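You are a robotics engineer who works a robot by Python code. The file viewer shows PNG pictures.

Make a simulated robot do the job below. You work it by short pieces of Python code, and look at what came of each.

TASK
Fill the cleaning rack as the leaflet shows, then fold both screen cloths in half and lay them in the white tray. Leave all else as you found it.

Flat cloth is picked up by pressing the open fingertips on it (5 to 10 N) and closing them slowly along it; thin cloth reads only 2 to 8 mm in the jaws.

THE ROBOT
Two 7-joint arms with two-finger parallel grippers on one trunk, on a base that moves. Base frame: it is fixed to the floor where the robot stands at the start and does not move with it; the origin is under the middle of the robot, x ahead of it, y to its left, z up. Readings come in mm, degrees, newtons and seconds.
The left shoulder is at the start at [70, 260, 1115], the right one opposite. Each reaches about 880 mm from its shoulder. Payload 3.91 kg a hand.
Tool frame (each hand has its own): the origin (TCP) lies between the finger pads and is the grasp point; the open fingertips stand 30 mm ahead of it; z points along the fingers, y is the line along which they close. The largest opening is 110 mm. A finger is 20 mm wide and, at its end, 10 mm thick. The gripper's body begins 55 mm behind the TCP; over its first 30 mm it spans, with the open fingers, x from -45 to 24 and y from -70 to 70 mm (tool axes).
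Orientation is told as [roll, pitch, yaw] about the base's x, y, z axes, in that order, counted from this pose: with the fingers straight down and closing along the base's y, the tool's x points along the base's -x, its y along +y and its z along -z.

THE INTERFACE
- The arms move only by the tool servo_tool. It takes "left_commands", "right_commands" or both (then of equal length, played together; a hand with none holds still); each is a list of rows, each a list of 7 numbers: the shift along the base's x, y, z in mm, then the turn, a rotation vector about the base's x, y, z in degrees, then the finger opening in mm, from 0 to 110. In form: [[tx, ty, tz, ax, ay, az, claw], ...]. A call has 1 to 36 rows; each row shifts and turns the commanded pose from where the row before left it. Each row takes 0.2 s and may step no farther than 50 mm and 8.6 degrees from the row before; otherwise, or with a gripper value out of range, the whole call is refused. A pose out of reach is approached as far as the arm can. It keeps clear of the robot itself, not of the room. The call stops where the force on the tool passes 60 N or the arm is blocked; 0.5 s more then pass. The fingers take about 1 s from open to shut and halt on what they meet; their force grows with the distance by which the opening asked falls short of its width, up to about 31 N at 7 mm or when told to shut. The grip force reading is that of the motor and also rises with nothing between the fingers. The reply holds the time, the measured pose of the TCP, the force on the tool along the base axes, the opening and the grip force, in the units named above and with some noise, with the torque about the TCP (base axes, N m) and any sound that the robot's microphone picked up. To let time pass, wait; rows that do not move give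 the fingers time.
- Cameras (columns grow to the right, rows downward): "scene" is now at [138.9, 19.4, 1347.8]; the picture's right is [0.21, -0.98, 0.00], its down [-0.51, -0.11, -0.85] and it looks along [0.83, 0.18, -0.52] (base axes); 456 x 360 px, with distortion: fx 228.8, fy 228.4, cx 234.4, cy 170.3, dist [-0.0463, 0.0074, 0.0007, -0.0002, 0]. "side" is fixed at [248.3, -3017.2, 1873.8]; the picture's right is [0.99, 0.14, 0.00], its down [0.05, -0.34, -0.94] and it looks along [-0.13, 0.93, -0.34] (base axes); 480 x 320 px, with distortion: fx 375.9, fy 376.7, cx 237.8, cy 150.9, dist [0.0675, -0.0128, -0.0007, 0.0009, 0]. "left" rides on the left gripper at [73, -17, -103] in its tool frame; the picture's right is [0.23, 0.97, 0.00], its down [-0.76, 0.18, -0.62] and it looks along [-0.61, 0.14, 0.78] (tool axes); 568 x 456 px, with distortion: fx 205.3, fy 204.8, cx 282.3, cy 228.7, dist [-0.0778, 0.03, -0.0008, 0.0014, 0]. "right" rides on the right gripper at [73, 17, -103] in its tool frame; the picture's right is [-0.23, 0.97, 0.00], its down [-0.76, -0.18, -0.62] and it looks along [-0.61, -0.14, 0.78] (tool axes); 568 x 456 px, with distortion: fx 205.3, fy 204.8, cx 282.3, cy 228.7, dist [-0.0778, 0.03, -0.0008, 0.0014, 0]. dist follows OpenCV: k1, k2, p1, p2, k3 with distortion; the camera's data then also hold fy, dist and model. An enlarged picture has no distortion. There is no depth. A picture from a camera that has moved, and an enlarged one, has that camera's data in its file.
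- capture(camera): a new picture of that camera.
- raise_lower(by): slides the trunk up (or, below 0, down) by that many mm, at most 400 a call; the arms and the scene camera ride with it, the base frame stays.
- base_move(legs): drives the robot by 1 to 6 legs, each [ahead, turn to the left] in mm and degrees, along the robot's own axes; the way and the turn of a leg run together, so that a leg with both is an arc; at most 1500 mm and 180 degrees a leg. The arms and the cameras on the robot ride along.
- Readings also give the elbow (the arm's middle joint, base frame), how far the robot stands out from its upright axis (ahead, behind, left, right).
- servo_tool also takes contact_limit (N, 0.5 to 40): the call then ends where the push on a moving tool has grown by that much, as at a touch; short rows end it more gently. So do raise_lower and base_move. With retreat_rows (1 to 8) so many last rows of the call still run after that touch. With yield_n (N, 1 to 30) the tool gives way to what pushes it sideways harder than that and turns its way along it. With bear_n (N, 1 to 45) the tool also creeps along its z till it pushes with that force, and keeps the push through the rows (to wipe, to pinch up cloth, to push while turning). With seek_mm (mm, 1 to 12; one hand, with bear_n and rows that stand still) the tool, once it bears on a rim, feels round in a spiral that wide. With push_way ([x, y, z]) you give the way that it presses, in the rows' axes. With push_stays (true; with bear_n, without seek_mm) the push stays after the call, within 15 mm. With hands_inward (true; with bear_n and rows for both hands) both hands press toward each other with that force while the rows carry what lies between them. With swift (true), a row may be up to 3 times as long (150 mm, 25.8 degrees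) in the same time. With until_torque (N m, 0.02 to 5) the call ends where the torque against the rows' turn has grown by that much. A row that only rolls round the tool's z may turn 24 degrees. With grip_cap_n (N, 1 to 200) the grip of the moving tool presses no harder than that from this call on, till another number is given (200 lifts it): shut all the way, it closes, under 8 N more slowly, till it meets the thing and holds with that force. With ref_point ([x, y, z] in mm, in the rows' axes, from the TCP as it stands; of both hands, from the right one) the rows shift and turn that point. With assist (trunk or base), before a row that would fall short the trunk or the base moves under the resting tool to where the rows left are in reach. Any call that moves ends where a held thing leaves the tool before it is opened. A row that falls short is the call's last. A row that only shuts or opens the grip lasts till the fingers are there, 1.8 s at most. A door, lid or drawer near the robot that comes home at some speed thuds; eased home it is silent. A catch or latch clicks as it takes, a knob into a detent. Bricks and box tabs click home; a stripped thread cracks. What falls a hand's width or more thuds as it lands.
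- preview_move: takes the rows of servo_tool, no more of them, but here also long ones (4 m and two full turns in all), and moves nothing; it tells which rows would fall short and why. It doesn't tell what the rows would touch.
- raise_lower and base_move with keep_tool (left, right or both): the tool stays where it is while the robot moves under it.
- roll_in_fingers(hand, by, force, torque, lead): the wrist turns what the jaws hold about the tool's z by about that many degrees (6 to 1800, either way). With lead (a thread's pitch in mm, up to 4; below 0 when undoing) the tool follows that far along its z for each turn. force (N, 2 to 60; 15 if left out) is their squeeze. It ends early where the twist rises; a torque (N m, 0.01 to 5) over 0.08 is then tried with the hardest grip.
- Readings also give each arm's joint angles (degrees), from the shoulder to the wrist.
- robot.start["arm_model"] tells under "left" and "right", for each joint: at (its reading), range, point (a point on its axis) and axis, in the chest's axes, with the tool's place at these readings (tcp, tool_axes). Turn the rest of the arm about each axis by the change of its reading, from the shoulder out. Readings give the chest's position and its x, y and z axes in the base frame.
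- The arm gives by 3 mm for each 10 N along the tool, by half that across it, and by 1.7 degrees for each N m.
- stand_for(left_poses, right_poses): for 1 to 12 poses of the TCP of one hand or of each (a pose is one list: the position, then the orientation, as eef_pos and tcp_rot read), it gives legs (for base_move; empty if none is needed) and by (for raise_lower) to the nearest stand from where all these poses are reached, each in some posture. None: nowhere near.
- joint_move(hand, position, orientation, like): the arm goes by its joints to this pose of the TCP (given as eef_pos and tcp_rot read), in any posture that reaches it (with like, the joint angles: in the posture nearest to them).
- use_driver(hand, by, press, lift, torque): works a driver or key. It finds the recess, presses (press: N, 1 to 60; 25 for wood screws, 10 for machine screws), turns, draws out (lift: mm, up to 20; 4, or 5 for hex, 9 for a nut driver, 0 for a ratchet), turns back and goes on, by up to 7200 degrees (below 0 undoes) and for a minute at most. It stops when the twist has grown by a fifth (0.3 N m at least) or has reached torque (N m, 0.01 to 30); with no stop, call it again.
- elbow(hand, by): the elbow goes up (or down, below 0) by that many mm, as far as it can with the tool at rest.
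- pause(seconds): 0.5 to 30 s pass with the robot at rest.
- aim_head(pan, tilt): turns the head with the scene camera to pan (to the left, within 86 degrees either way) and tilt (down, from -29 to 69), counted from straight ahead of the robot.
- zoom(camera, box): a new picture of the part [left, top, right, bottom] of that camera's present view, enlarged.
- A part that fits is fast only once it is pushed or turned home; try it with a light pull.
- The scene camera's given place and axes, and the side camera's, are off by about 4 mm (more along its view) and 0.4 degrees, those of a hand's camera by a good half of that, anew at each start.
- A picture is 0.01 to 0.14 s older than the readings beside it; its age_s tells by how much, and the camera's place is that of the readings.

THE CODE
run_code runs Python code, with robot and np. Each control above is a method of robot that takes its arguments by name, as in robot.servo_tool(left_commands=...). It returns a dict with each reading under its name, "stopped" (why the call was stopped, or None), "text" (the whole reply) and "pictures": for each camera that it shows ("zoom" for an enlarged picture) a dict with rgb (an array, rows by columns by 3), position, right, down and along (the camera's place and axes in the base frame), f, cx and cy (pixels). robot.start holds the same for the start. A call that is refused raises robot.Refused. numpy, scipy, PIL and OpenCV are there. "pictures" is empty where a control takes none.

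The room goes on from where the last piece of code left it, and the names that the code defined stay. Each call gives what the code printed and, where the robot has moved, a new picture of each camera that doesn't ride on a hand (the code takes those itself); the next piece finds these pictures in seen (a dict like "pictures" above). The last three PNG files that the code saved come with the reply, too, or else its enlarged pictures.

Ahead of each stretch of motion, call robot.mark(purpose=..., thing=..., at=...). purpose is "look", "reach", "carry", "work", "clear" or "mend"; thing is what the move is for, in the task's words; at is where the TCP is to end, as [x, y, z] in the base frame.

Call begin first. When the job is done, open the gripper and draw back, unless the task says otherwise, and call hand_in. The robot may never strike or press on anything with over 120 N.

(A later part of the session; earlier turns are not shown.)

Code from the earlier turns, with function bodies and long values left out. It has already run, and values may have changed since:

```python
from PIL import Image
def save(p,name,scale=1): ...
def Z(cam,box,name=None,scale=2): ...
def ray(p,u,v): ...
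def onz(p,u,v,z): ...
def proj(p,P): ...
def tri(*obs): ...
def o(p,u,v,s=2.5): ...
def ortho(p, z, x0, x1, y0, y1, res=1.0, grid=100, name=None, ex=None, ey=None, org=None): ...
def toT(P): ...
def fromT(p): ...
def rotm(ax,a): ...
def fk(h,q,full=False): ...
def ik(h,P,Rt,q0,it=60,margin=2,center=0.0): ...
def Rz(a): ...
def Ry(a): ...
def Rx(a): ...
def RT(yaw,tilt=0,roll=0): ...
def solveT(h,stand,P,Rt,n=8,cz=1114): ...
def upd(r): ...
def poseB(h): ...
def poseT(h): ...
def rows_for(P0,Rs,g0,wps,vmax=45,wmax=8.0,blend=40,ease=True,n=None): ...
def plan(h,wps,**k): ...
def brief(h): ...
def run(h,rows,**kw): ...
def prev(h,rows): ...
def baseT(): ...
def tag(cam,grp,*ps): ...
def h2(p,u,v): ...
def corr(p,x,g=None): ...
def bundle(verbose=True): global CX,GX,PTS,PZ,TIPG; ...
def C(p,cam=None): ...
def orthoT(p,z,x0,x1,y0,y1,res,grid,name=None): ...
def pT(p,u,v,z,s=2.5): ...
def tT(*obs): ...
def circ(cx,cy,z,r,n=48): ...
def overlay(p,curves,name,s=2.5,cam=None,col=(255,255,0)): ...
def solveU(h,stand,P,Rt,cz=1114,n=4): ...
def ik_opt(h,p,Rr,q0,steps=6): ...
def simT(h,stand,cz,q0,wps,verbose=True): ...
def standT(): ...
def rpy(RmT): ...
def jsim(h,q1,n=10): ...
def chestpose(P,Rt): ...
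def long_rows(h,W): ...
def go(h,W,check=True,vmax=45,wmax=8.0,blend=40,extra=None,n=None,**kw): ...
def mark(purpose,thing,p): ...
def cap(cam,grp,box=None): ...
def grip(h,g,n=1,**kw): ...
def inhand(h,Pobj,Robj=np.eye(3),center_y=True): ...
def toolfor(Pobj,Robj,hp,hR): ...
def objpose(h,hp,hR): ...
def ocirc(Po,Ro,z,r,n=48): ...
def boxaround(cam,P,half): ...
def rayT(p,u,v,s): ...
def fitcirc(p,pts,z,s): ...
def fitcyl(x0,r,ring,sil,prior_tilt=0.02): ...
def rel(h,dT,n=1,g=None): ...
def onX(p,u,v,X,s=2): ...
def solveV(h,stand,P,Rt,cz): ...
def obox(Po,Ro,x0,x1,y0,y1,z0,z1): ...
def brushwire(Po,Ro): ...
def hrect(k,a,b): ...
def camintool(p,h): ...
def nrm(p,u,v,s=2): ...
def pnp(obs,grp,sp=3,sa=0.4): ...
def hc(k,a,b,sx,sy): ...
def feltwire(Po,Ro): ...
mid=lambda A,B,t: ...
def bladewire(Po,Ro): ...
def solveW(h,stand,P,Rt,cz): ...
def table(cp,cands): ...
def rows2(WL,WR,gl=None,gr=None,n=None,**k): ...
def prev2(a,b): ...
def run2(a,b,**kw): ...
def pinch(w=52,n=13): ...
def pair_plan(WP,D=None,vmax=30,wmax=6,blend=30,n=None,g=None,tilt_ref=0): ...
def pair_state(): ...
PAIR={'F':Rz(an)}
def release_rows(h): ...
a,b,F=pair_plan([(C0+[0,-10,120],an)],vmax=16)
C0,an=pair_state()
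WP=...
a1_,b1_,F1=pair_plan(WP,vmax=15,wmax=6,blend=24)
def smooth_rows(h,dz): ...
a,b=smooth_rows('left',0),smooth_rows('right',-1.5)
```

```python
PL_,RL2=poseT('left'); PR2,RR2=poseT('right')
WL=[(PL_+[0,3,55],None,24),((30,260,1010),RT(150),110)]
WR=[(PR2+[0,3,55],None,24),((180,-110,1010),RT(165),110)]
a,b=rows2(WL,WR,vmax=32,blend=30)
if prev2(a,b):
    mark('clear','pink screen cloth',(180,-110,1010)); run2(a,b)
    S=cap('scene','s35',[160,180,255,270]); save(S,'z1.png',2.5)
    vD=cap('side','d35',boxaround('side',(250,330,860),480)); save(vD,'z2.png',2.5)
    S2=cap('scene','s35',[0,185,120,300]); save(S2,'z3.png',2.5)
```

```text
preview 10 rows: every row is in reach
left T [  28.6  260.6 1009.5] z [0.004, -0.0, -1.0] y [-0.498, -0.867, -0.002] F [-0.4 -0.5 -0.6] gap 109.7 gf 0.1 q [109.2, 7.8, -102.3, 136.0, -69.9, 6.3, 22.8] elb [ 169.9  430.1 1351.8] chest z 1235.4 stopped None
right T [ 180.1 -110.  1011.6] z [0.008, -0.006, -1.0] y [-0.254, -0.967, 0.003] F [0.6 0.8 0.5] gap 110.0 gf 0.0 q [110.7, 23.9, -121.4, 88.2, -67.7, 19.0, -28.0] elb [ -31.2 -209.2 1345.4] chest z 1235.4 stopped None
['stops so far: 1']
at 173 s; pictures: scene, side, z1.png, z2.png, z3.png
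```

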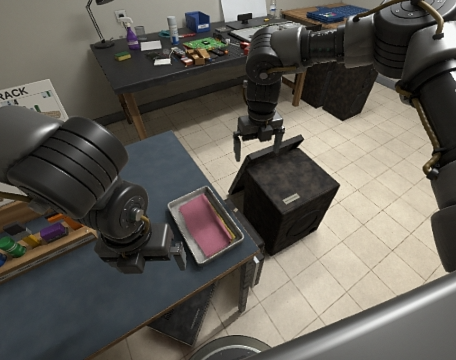

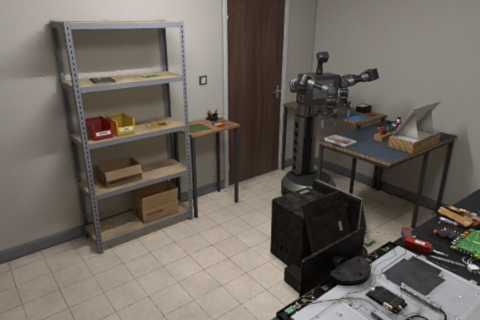

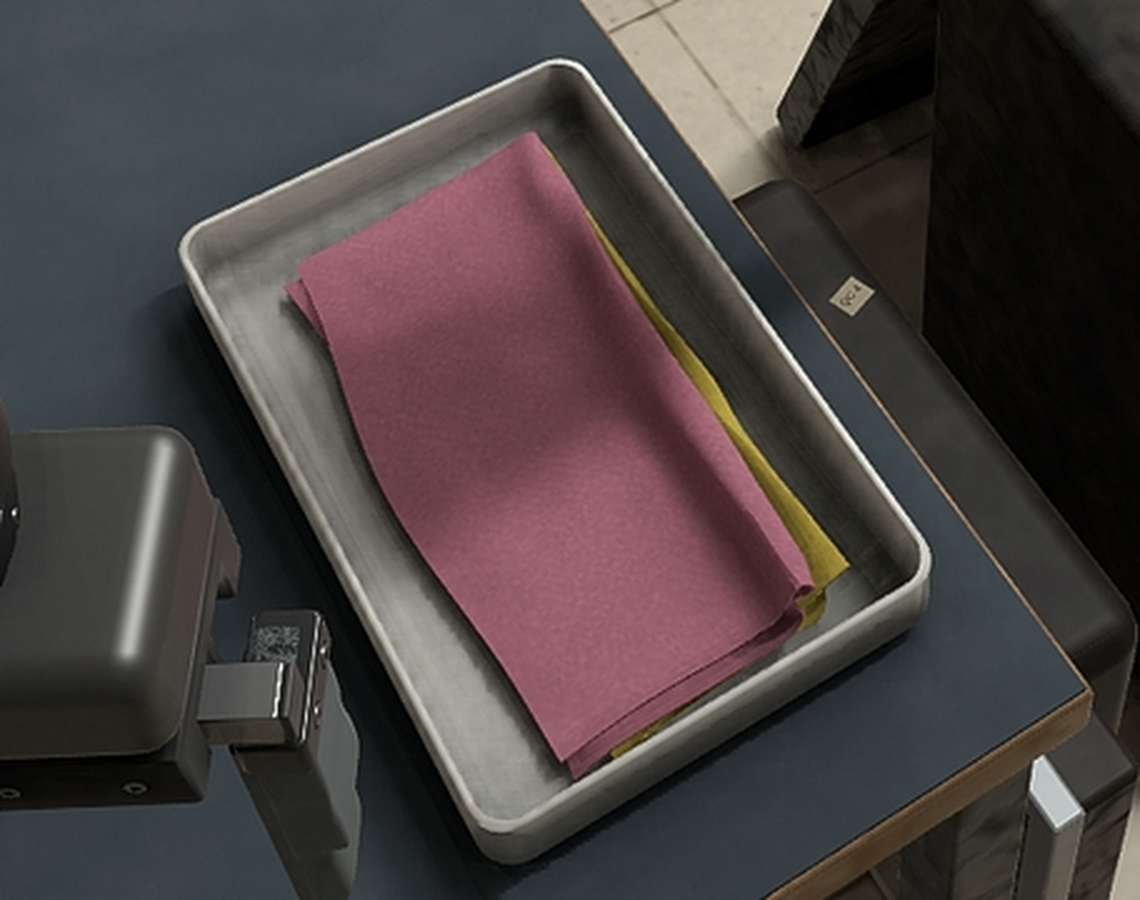

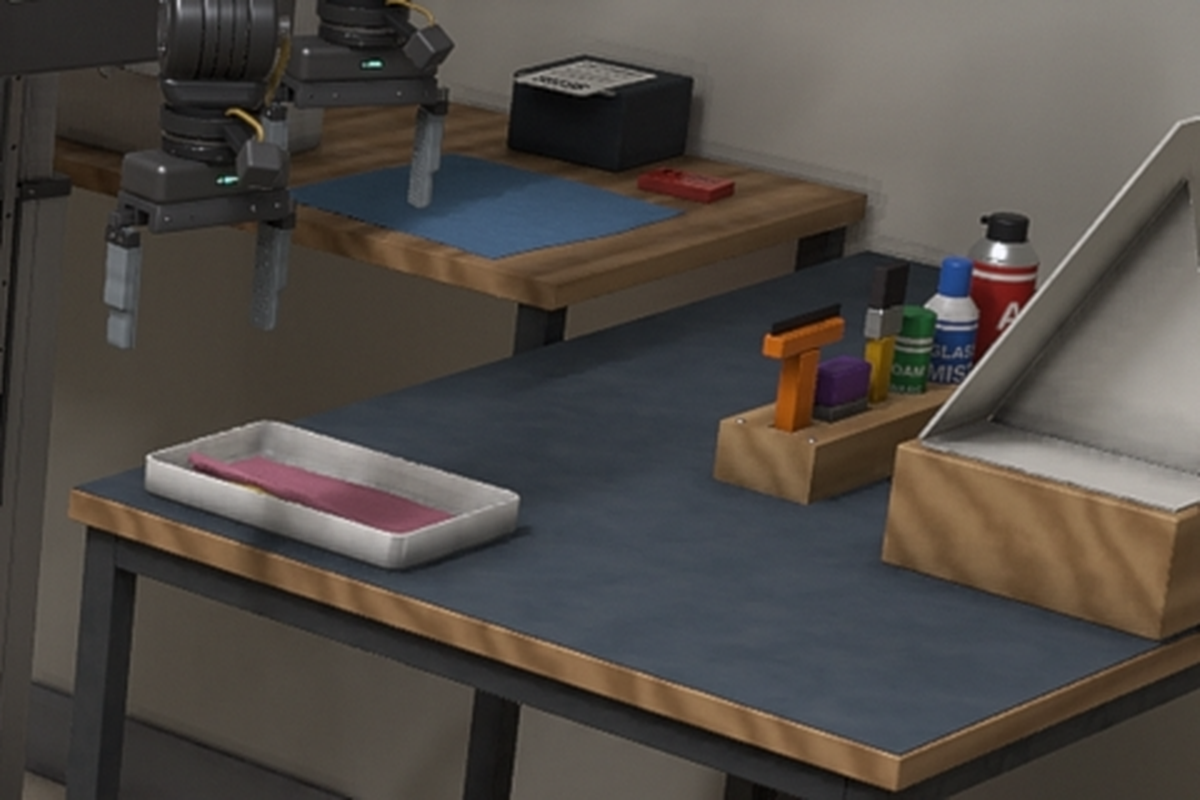

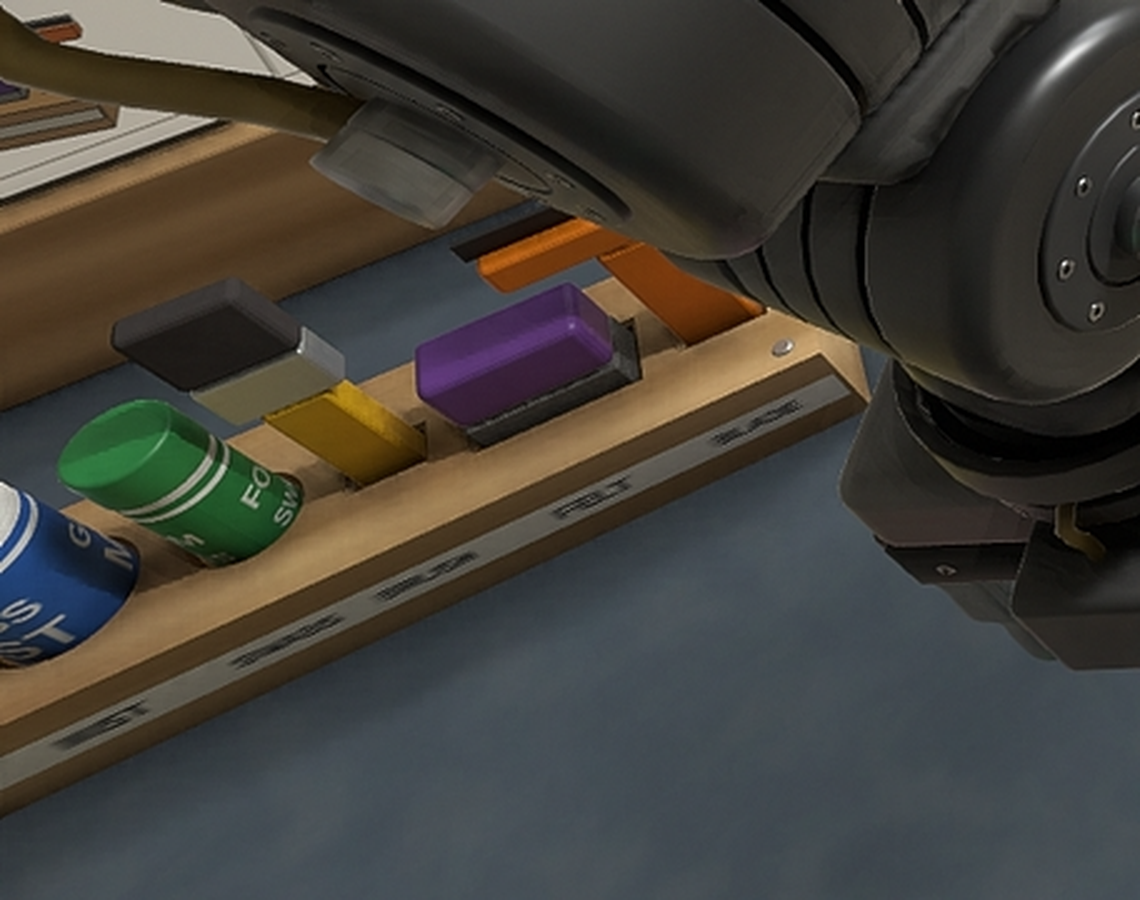

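```python
vD2=cap('side','d35',boxaround('side',(160,100,820),230)); save(vD2,'z1.png',2.5)
print('crease near end',tT(o(S,806,588),o(vD,190,457)))
print('corners',[pT(S,*q,811)[:2] for q in [(300,263),(286,288),(561,762),(575,780)]], 'crease far',pT(S,531,131,818)[:2])
print('tray',pT(S,186,240,829)[:2],pT(S,492,832,829)[:2],pT(S,928,570,829)[:2],pT(S,565,60,829)[:2])
```

```text
crease near end (array([ 60.5,  59.1, 826.5]), [0.6, 0.6])
corners [array([257.8, 137.3]), array([251. , 145.2]), array([ 60.2, 142.3]), array([ 53.5, 141.4])] crease far [260.6  48.2]
tray [273.3 167.6] [ 45.8 169.1] [45.4 26.8] [274.   26.7]
at 173 s; pictures: z1.png
```

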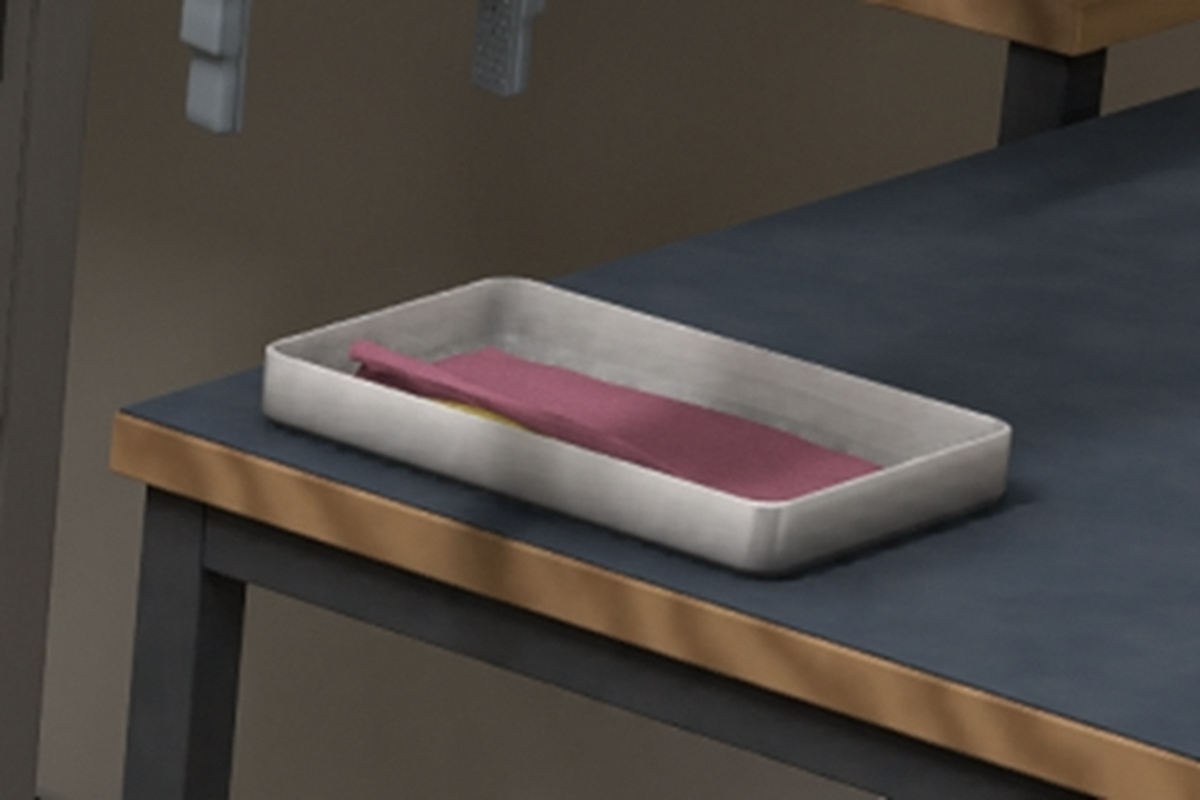

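```python
mark('mend','pink screen cloth (raised end of the crease)',(72,53,841))
go('left',[((62,120,915),RT(175),25),((72,70,866),RT(180),4)],vmax=35,extra=[[0,0,0,0,0,0,4.]])
lZ=cap('left','l36',[180,60,390,230]); save(lZ,'z1.png',2)
```

```text
preview 9 rows: every row is in reach
left T [ 72.6  68.4 866. ] z [-0.005, 0.0, -1.0] y [-0.003, -1.0, 0.0] F [-0.4 -0.1 -0.2] gap 4.4 gf 0.0 q [89.7, -16.8, -113.6, 81.0, -66.6, 3.5, 23.9] elb [ 122.9  279.6 1225.3] chest z 1237.2 stopped None
["left joints allow a turn about the tool's z of: [200.0, -150.0]", 'stops so far: 1']
at 176 s; pictures: scene, side, z1.png
```

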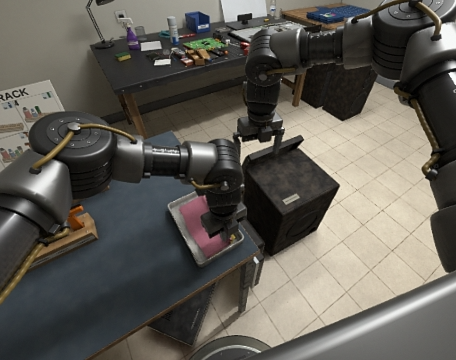

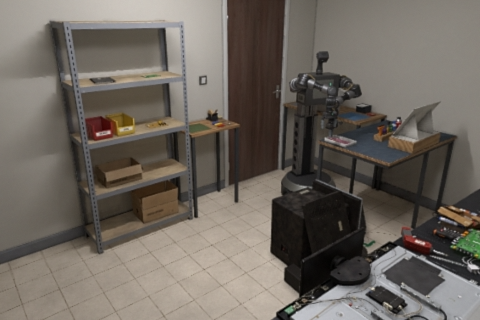

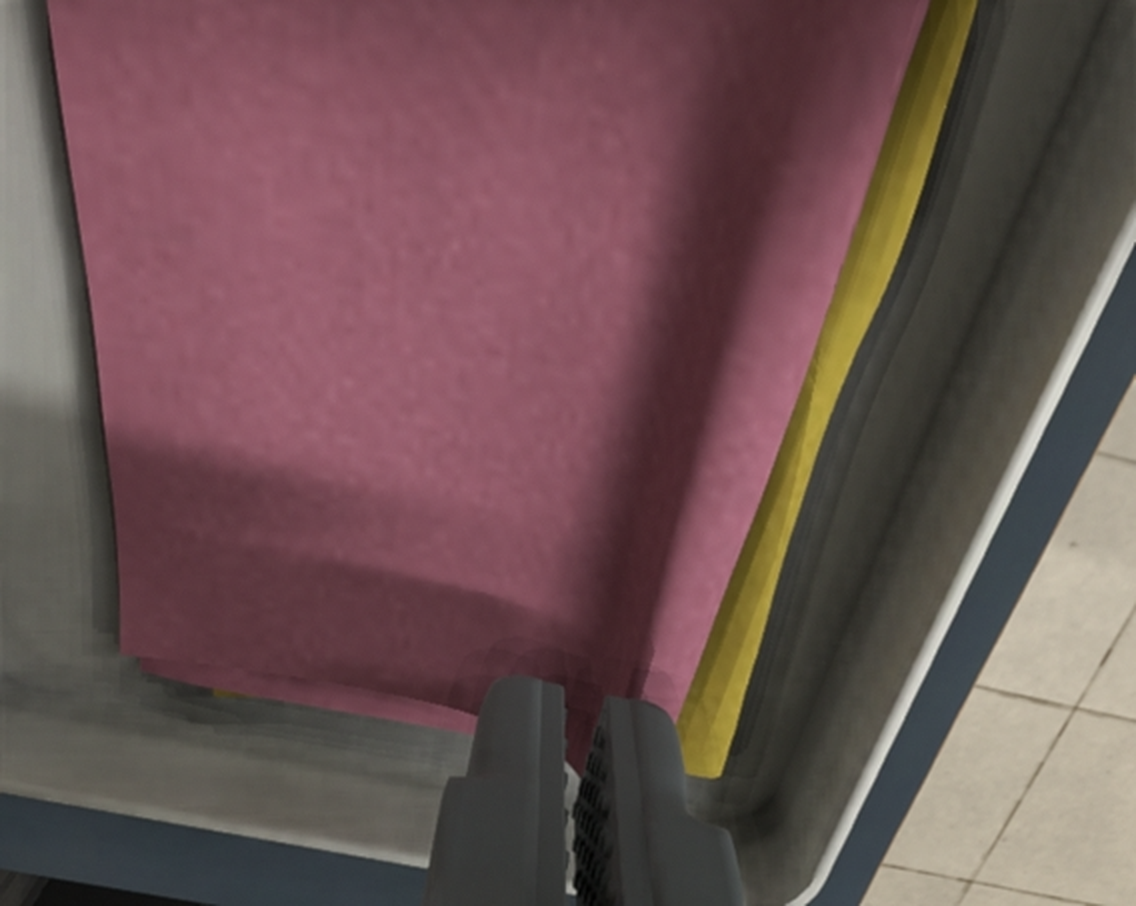

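```python
run('left',rel('left',(0,-6,-10),2)+rel('left',(0,-6,-10),2)+rel('left',(0,-1,-8),3)+rel('left',(0,0,0),3),contact_limit=8)
lZ=cap('left','l37',[180,60,390,230]); save(lZ,'z1.png',2)
```

```text
left T [ 72.7  56.6 840.3] z [0.002, -0.002, -1.0] y [-0.003, -1.0, 0.002] F [0.9 1.3 4.7] gap 2.9 gf 0.1 q [86.6, -19.4, -116.1, 75.0, -64.9, 3.0, 21.2] elb [ 111.   267.8 1202. ] chest z 1237.2 stopped None
["left joints allow a turn about the tool's z of: [200.0, -160.0]", 'stops so far: 1']
at 178 s; pictures: scene, side, z1.png
```

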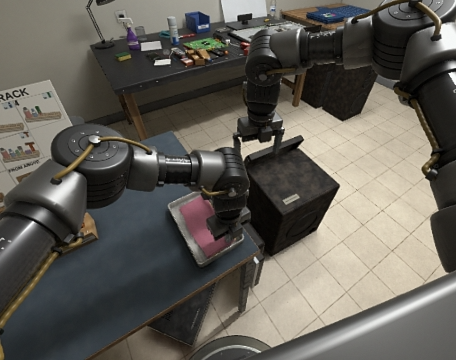

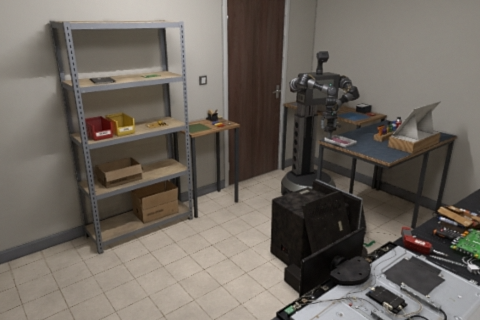

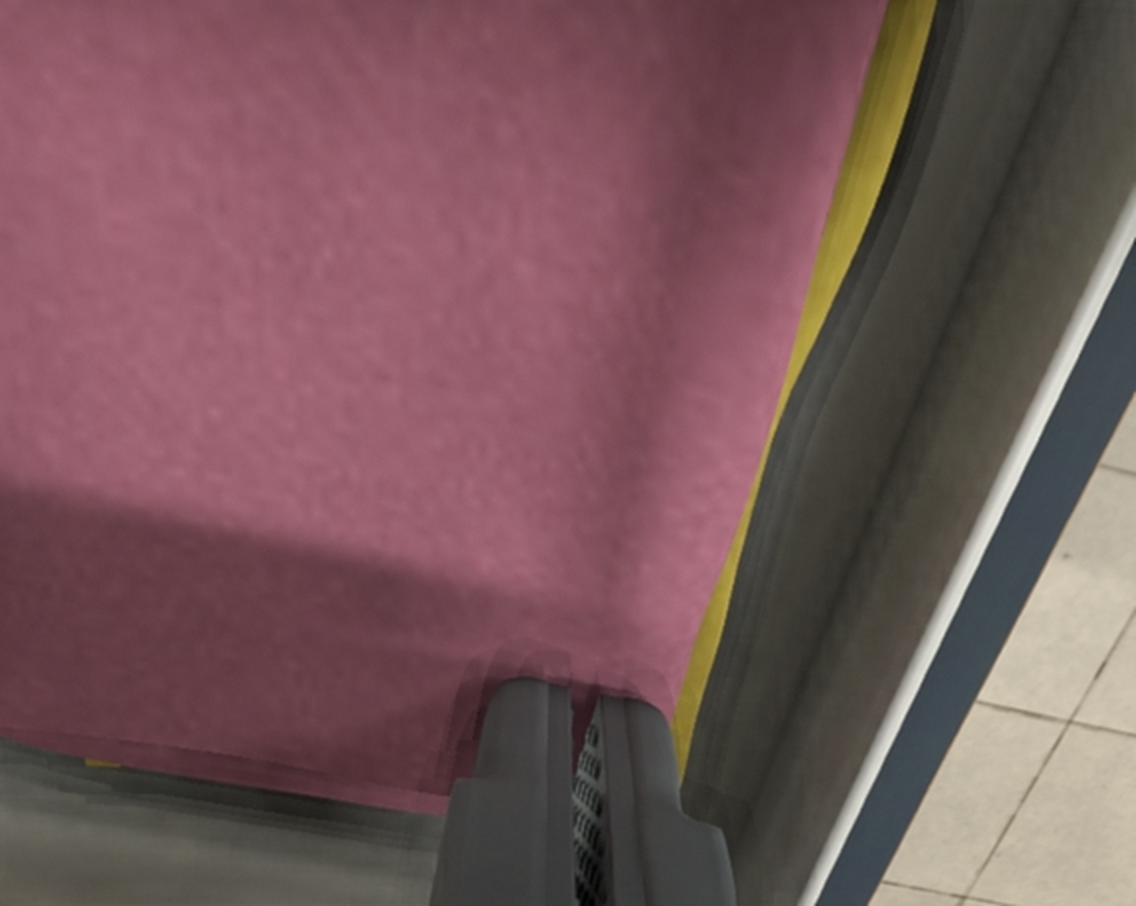

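```python
PL_,RL2=poseT('left')
mark('clear','pink screen cloth',(30,260,1010))
go('left',[(PL_+[0,1,55],None,4),((30,260,1010),RT(150),110)],vmax=32,blend=30)
S=cap('scene','s38',[160,180,255,270]); save(S,'z1.png',2.5)
vD2=cap('side','d38',boxaround('side',(160,100,820),230)); save(vD2,'z2.png',2.5)
vD=cap('side','d38',boxaround('side',(329,540,880),260)); save(vD,'z3.png',2.5)
```

```text
preview 10 rows: every row is in reach
left T [  30.7  259.8 1008.9] z [-0.002, -0.001, -1.0] y [-0.495, -0.869, 0.002] F [0.1 0.6 0.2] gap 109.9 gf 0.0 q [108.8, 8.0, -102.5, 135.3, -69.9, 6.4, 22.4] elb [ 170.3  427.8 1351.8] chest z 1235.2 stopped None
["left joints allow a turn about the tool's z of: [190.0, -150.0]", 'stops so far: 1']
at 180 s; pictures: scene, side, z1.png, z2.png, z3.png
```

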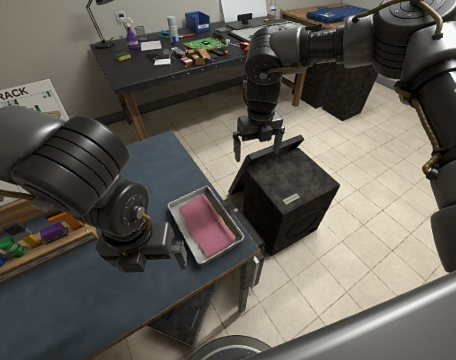

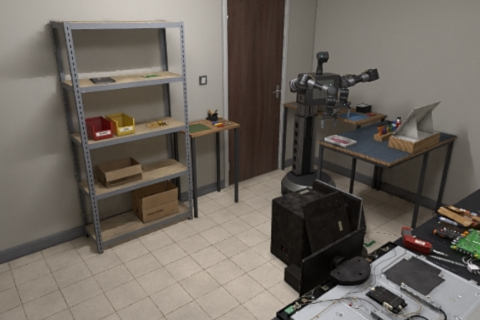

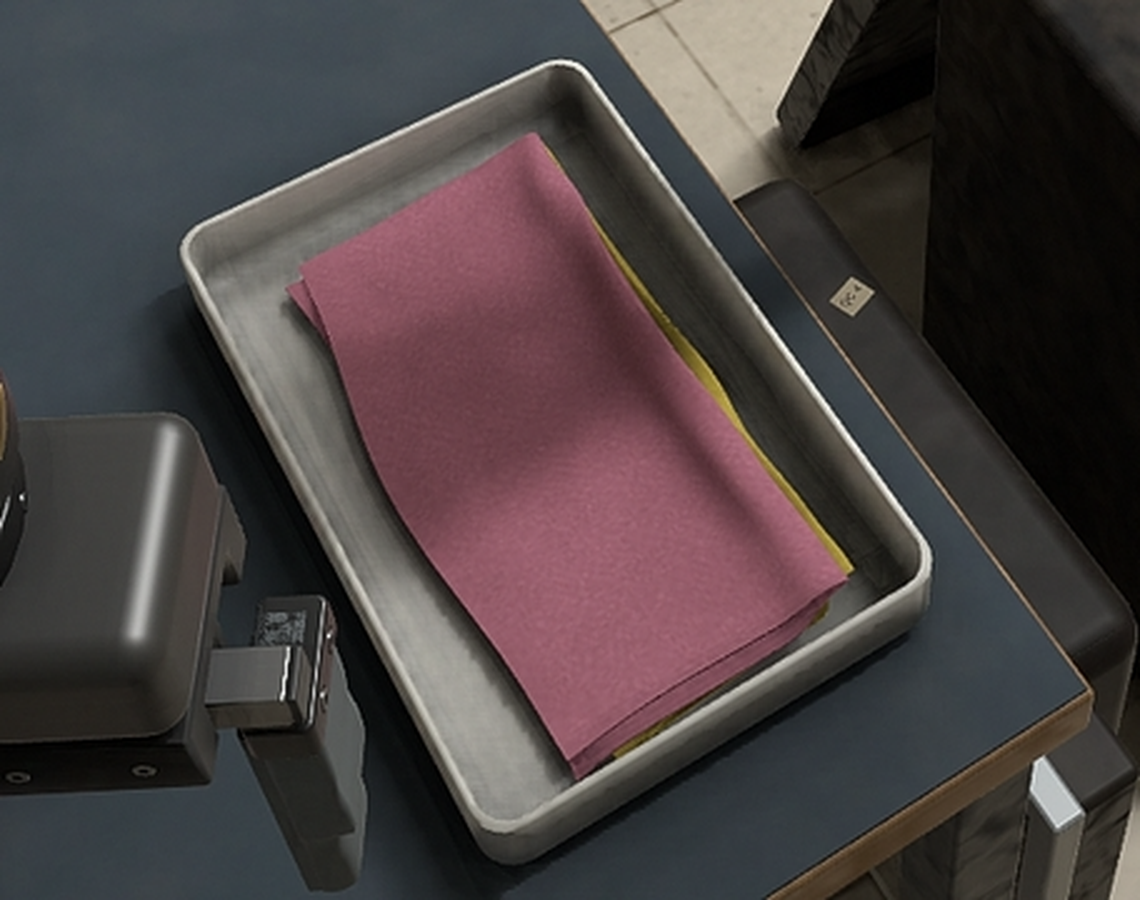

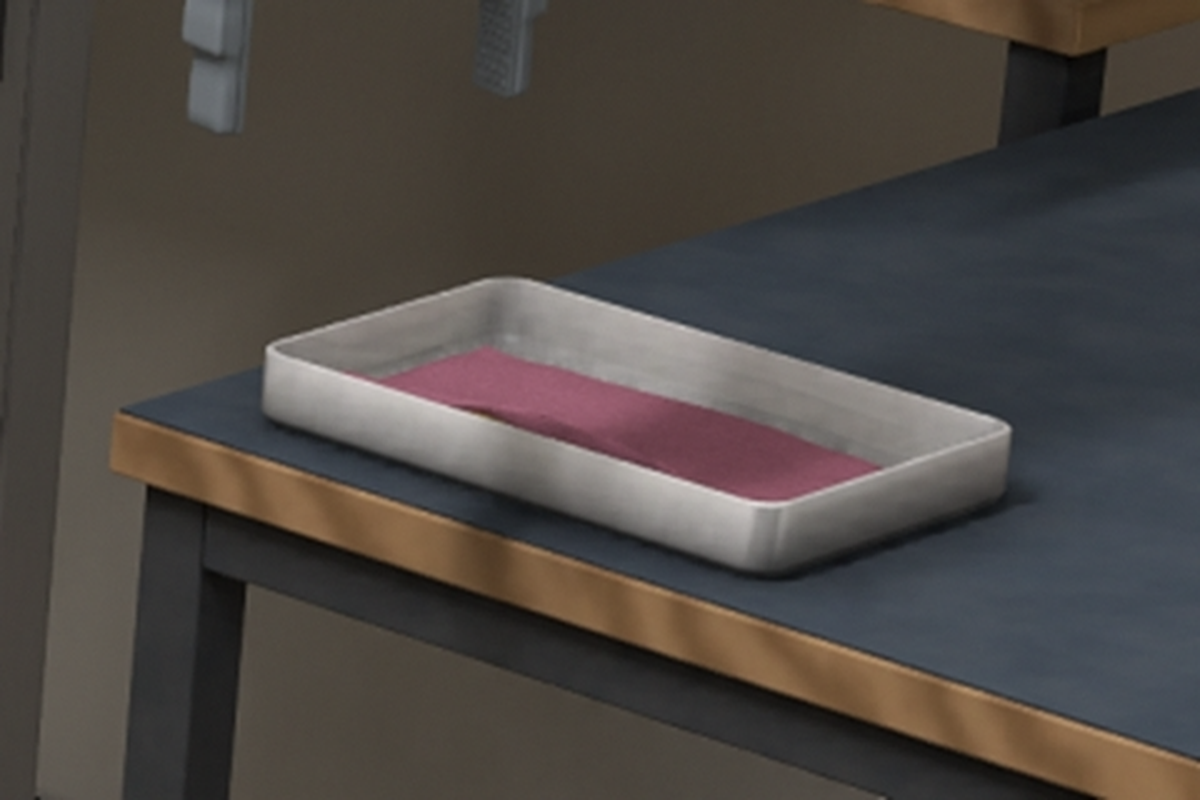

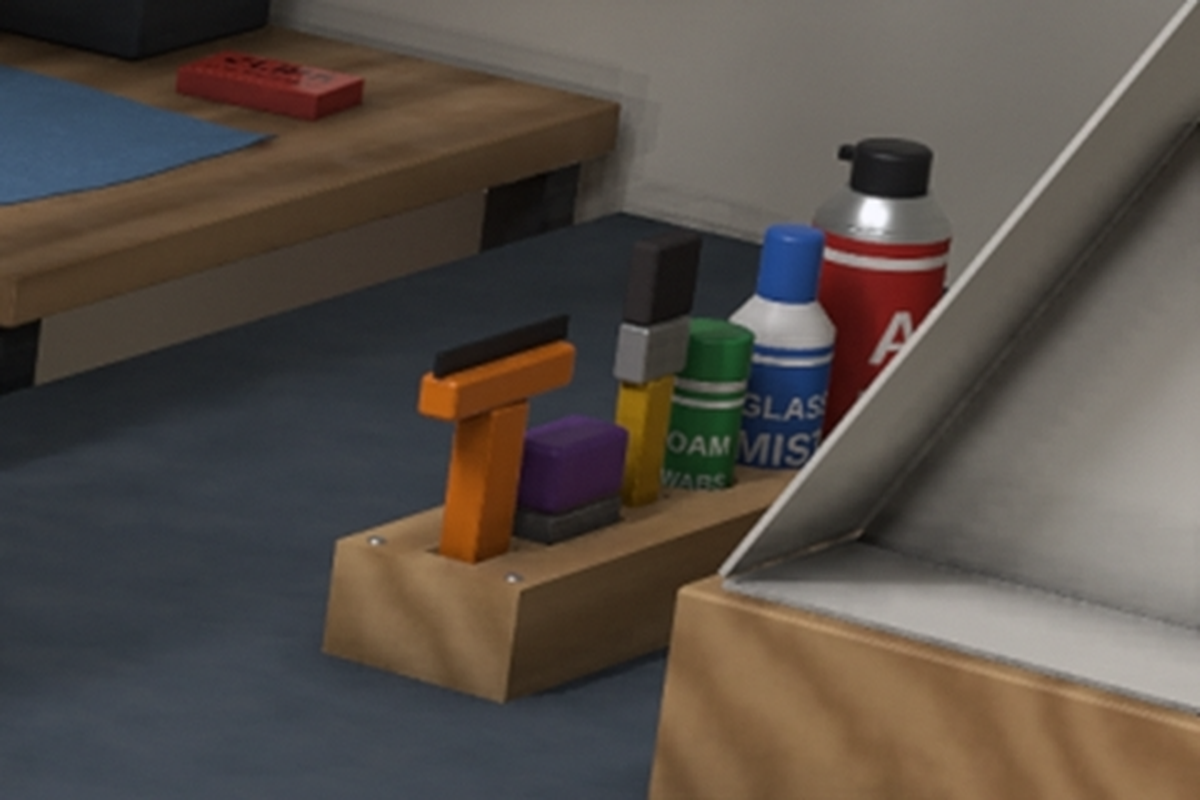

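Request:
hand_in()

```text
Handed in.
```

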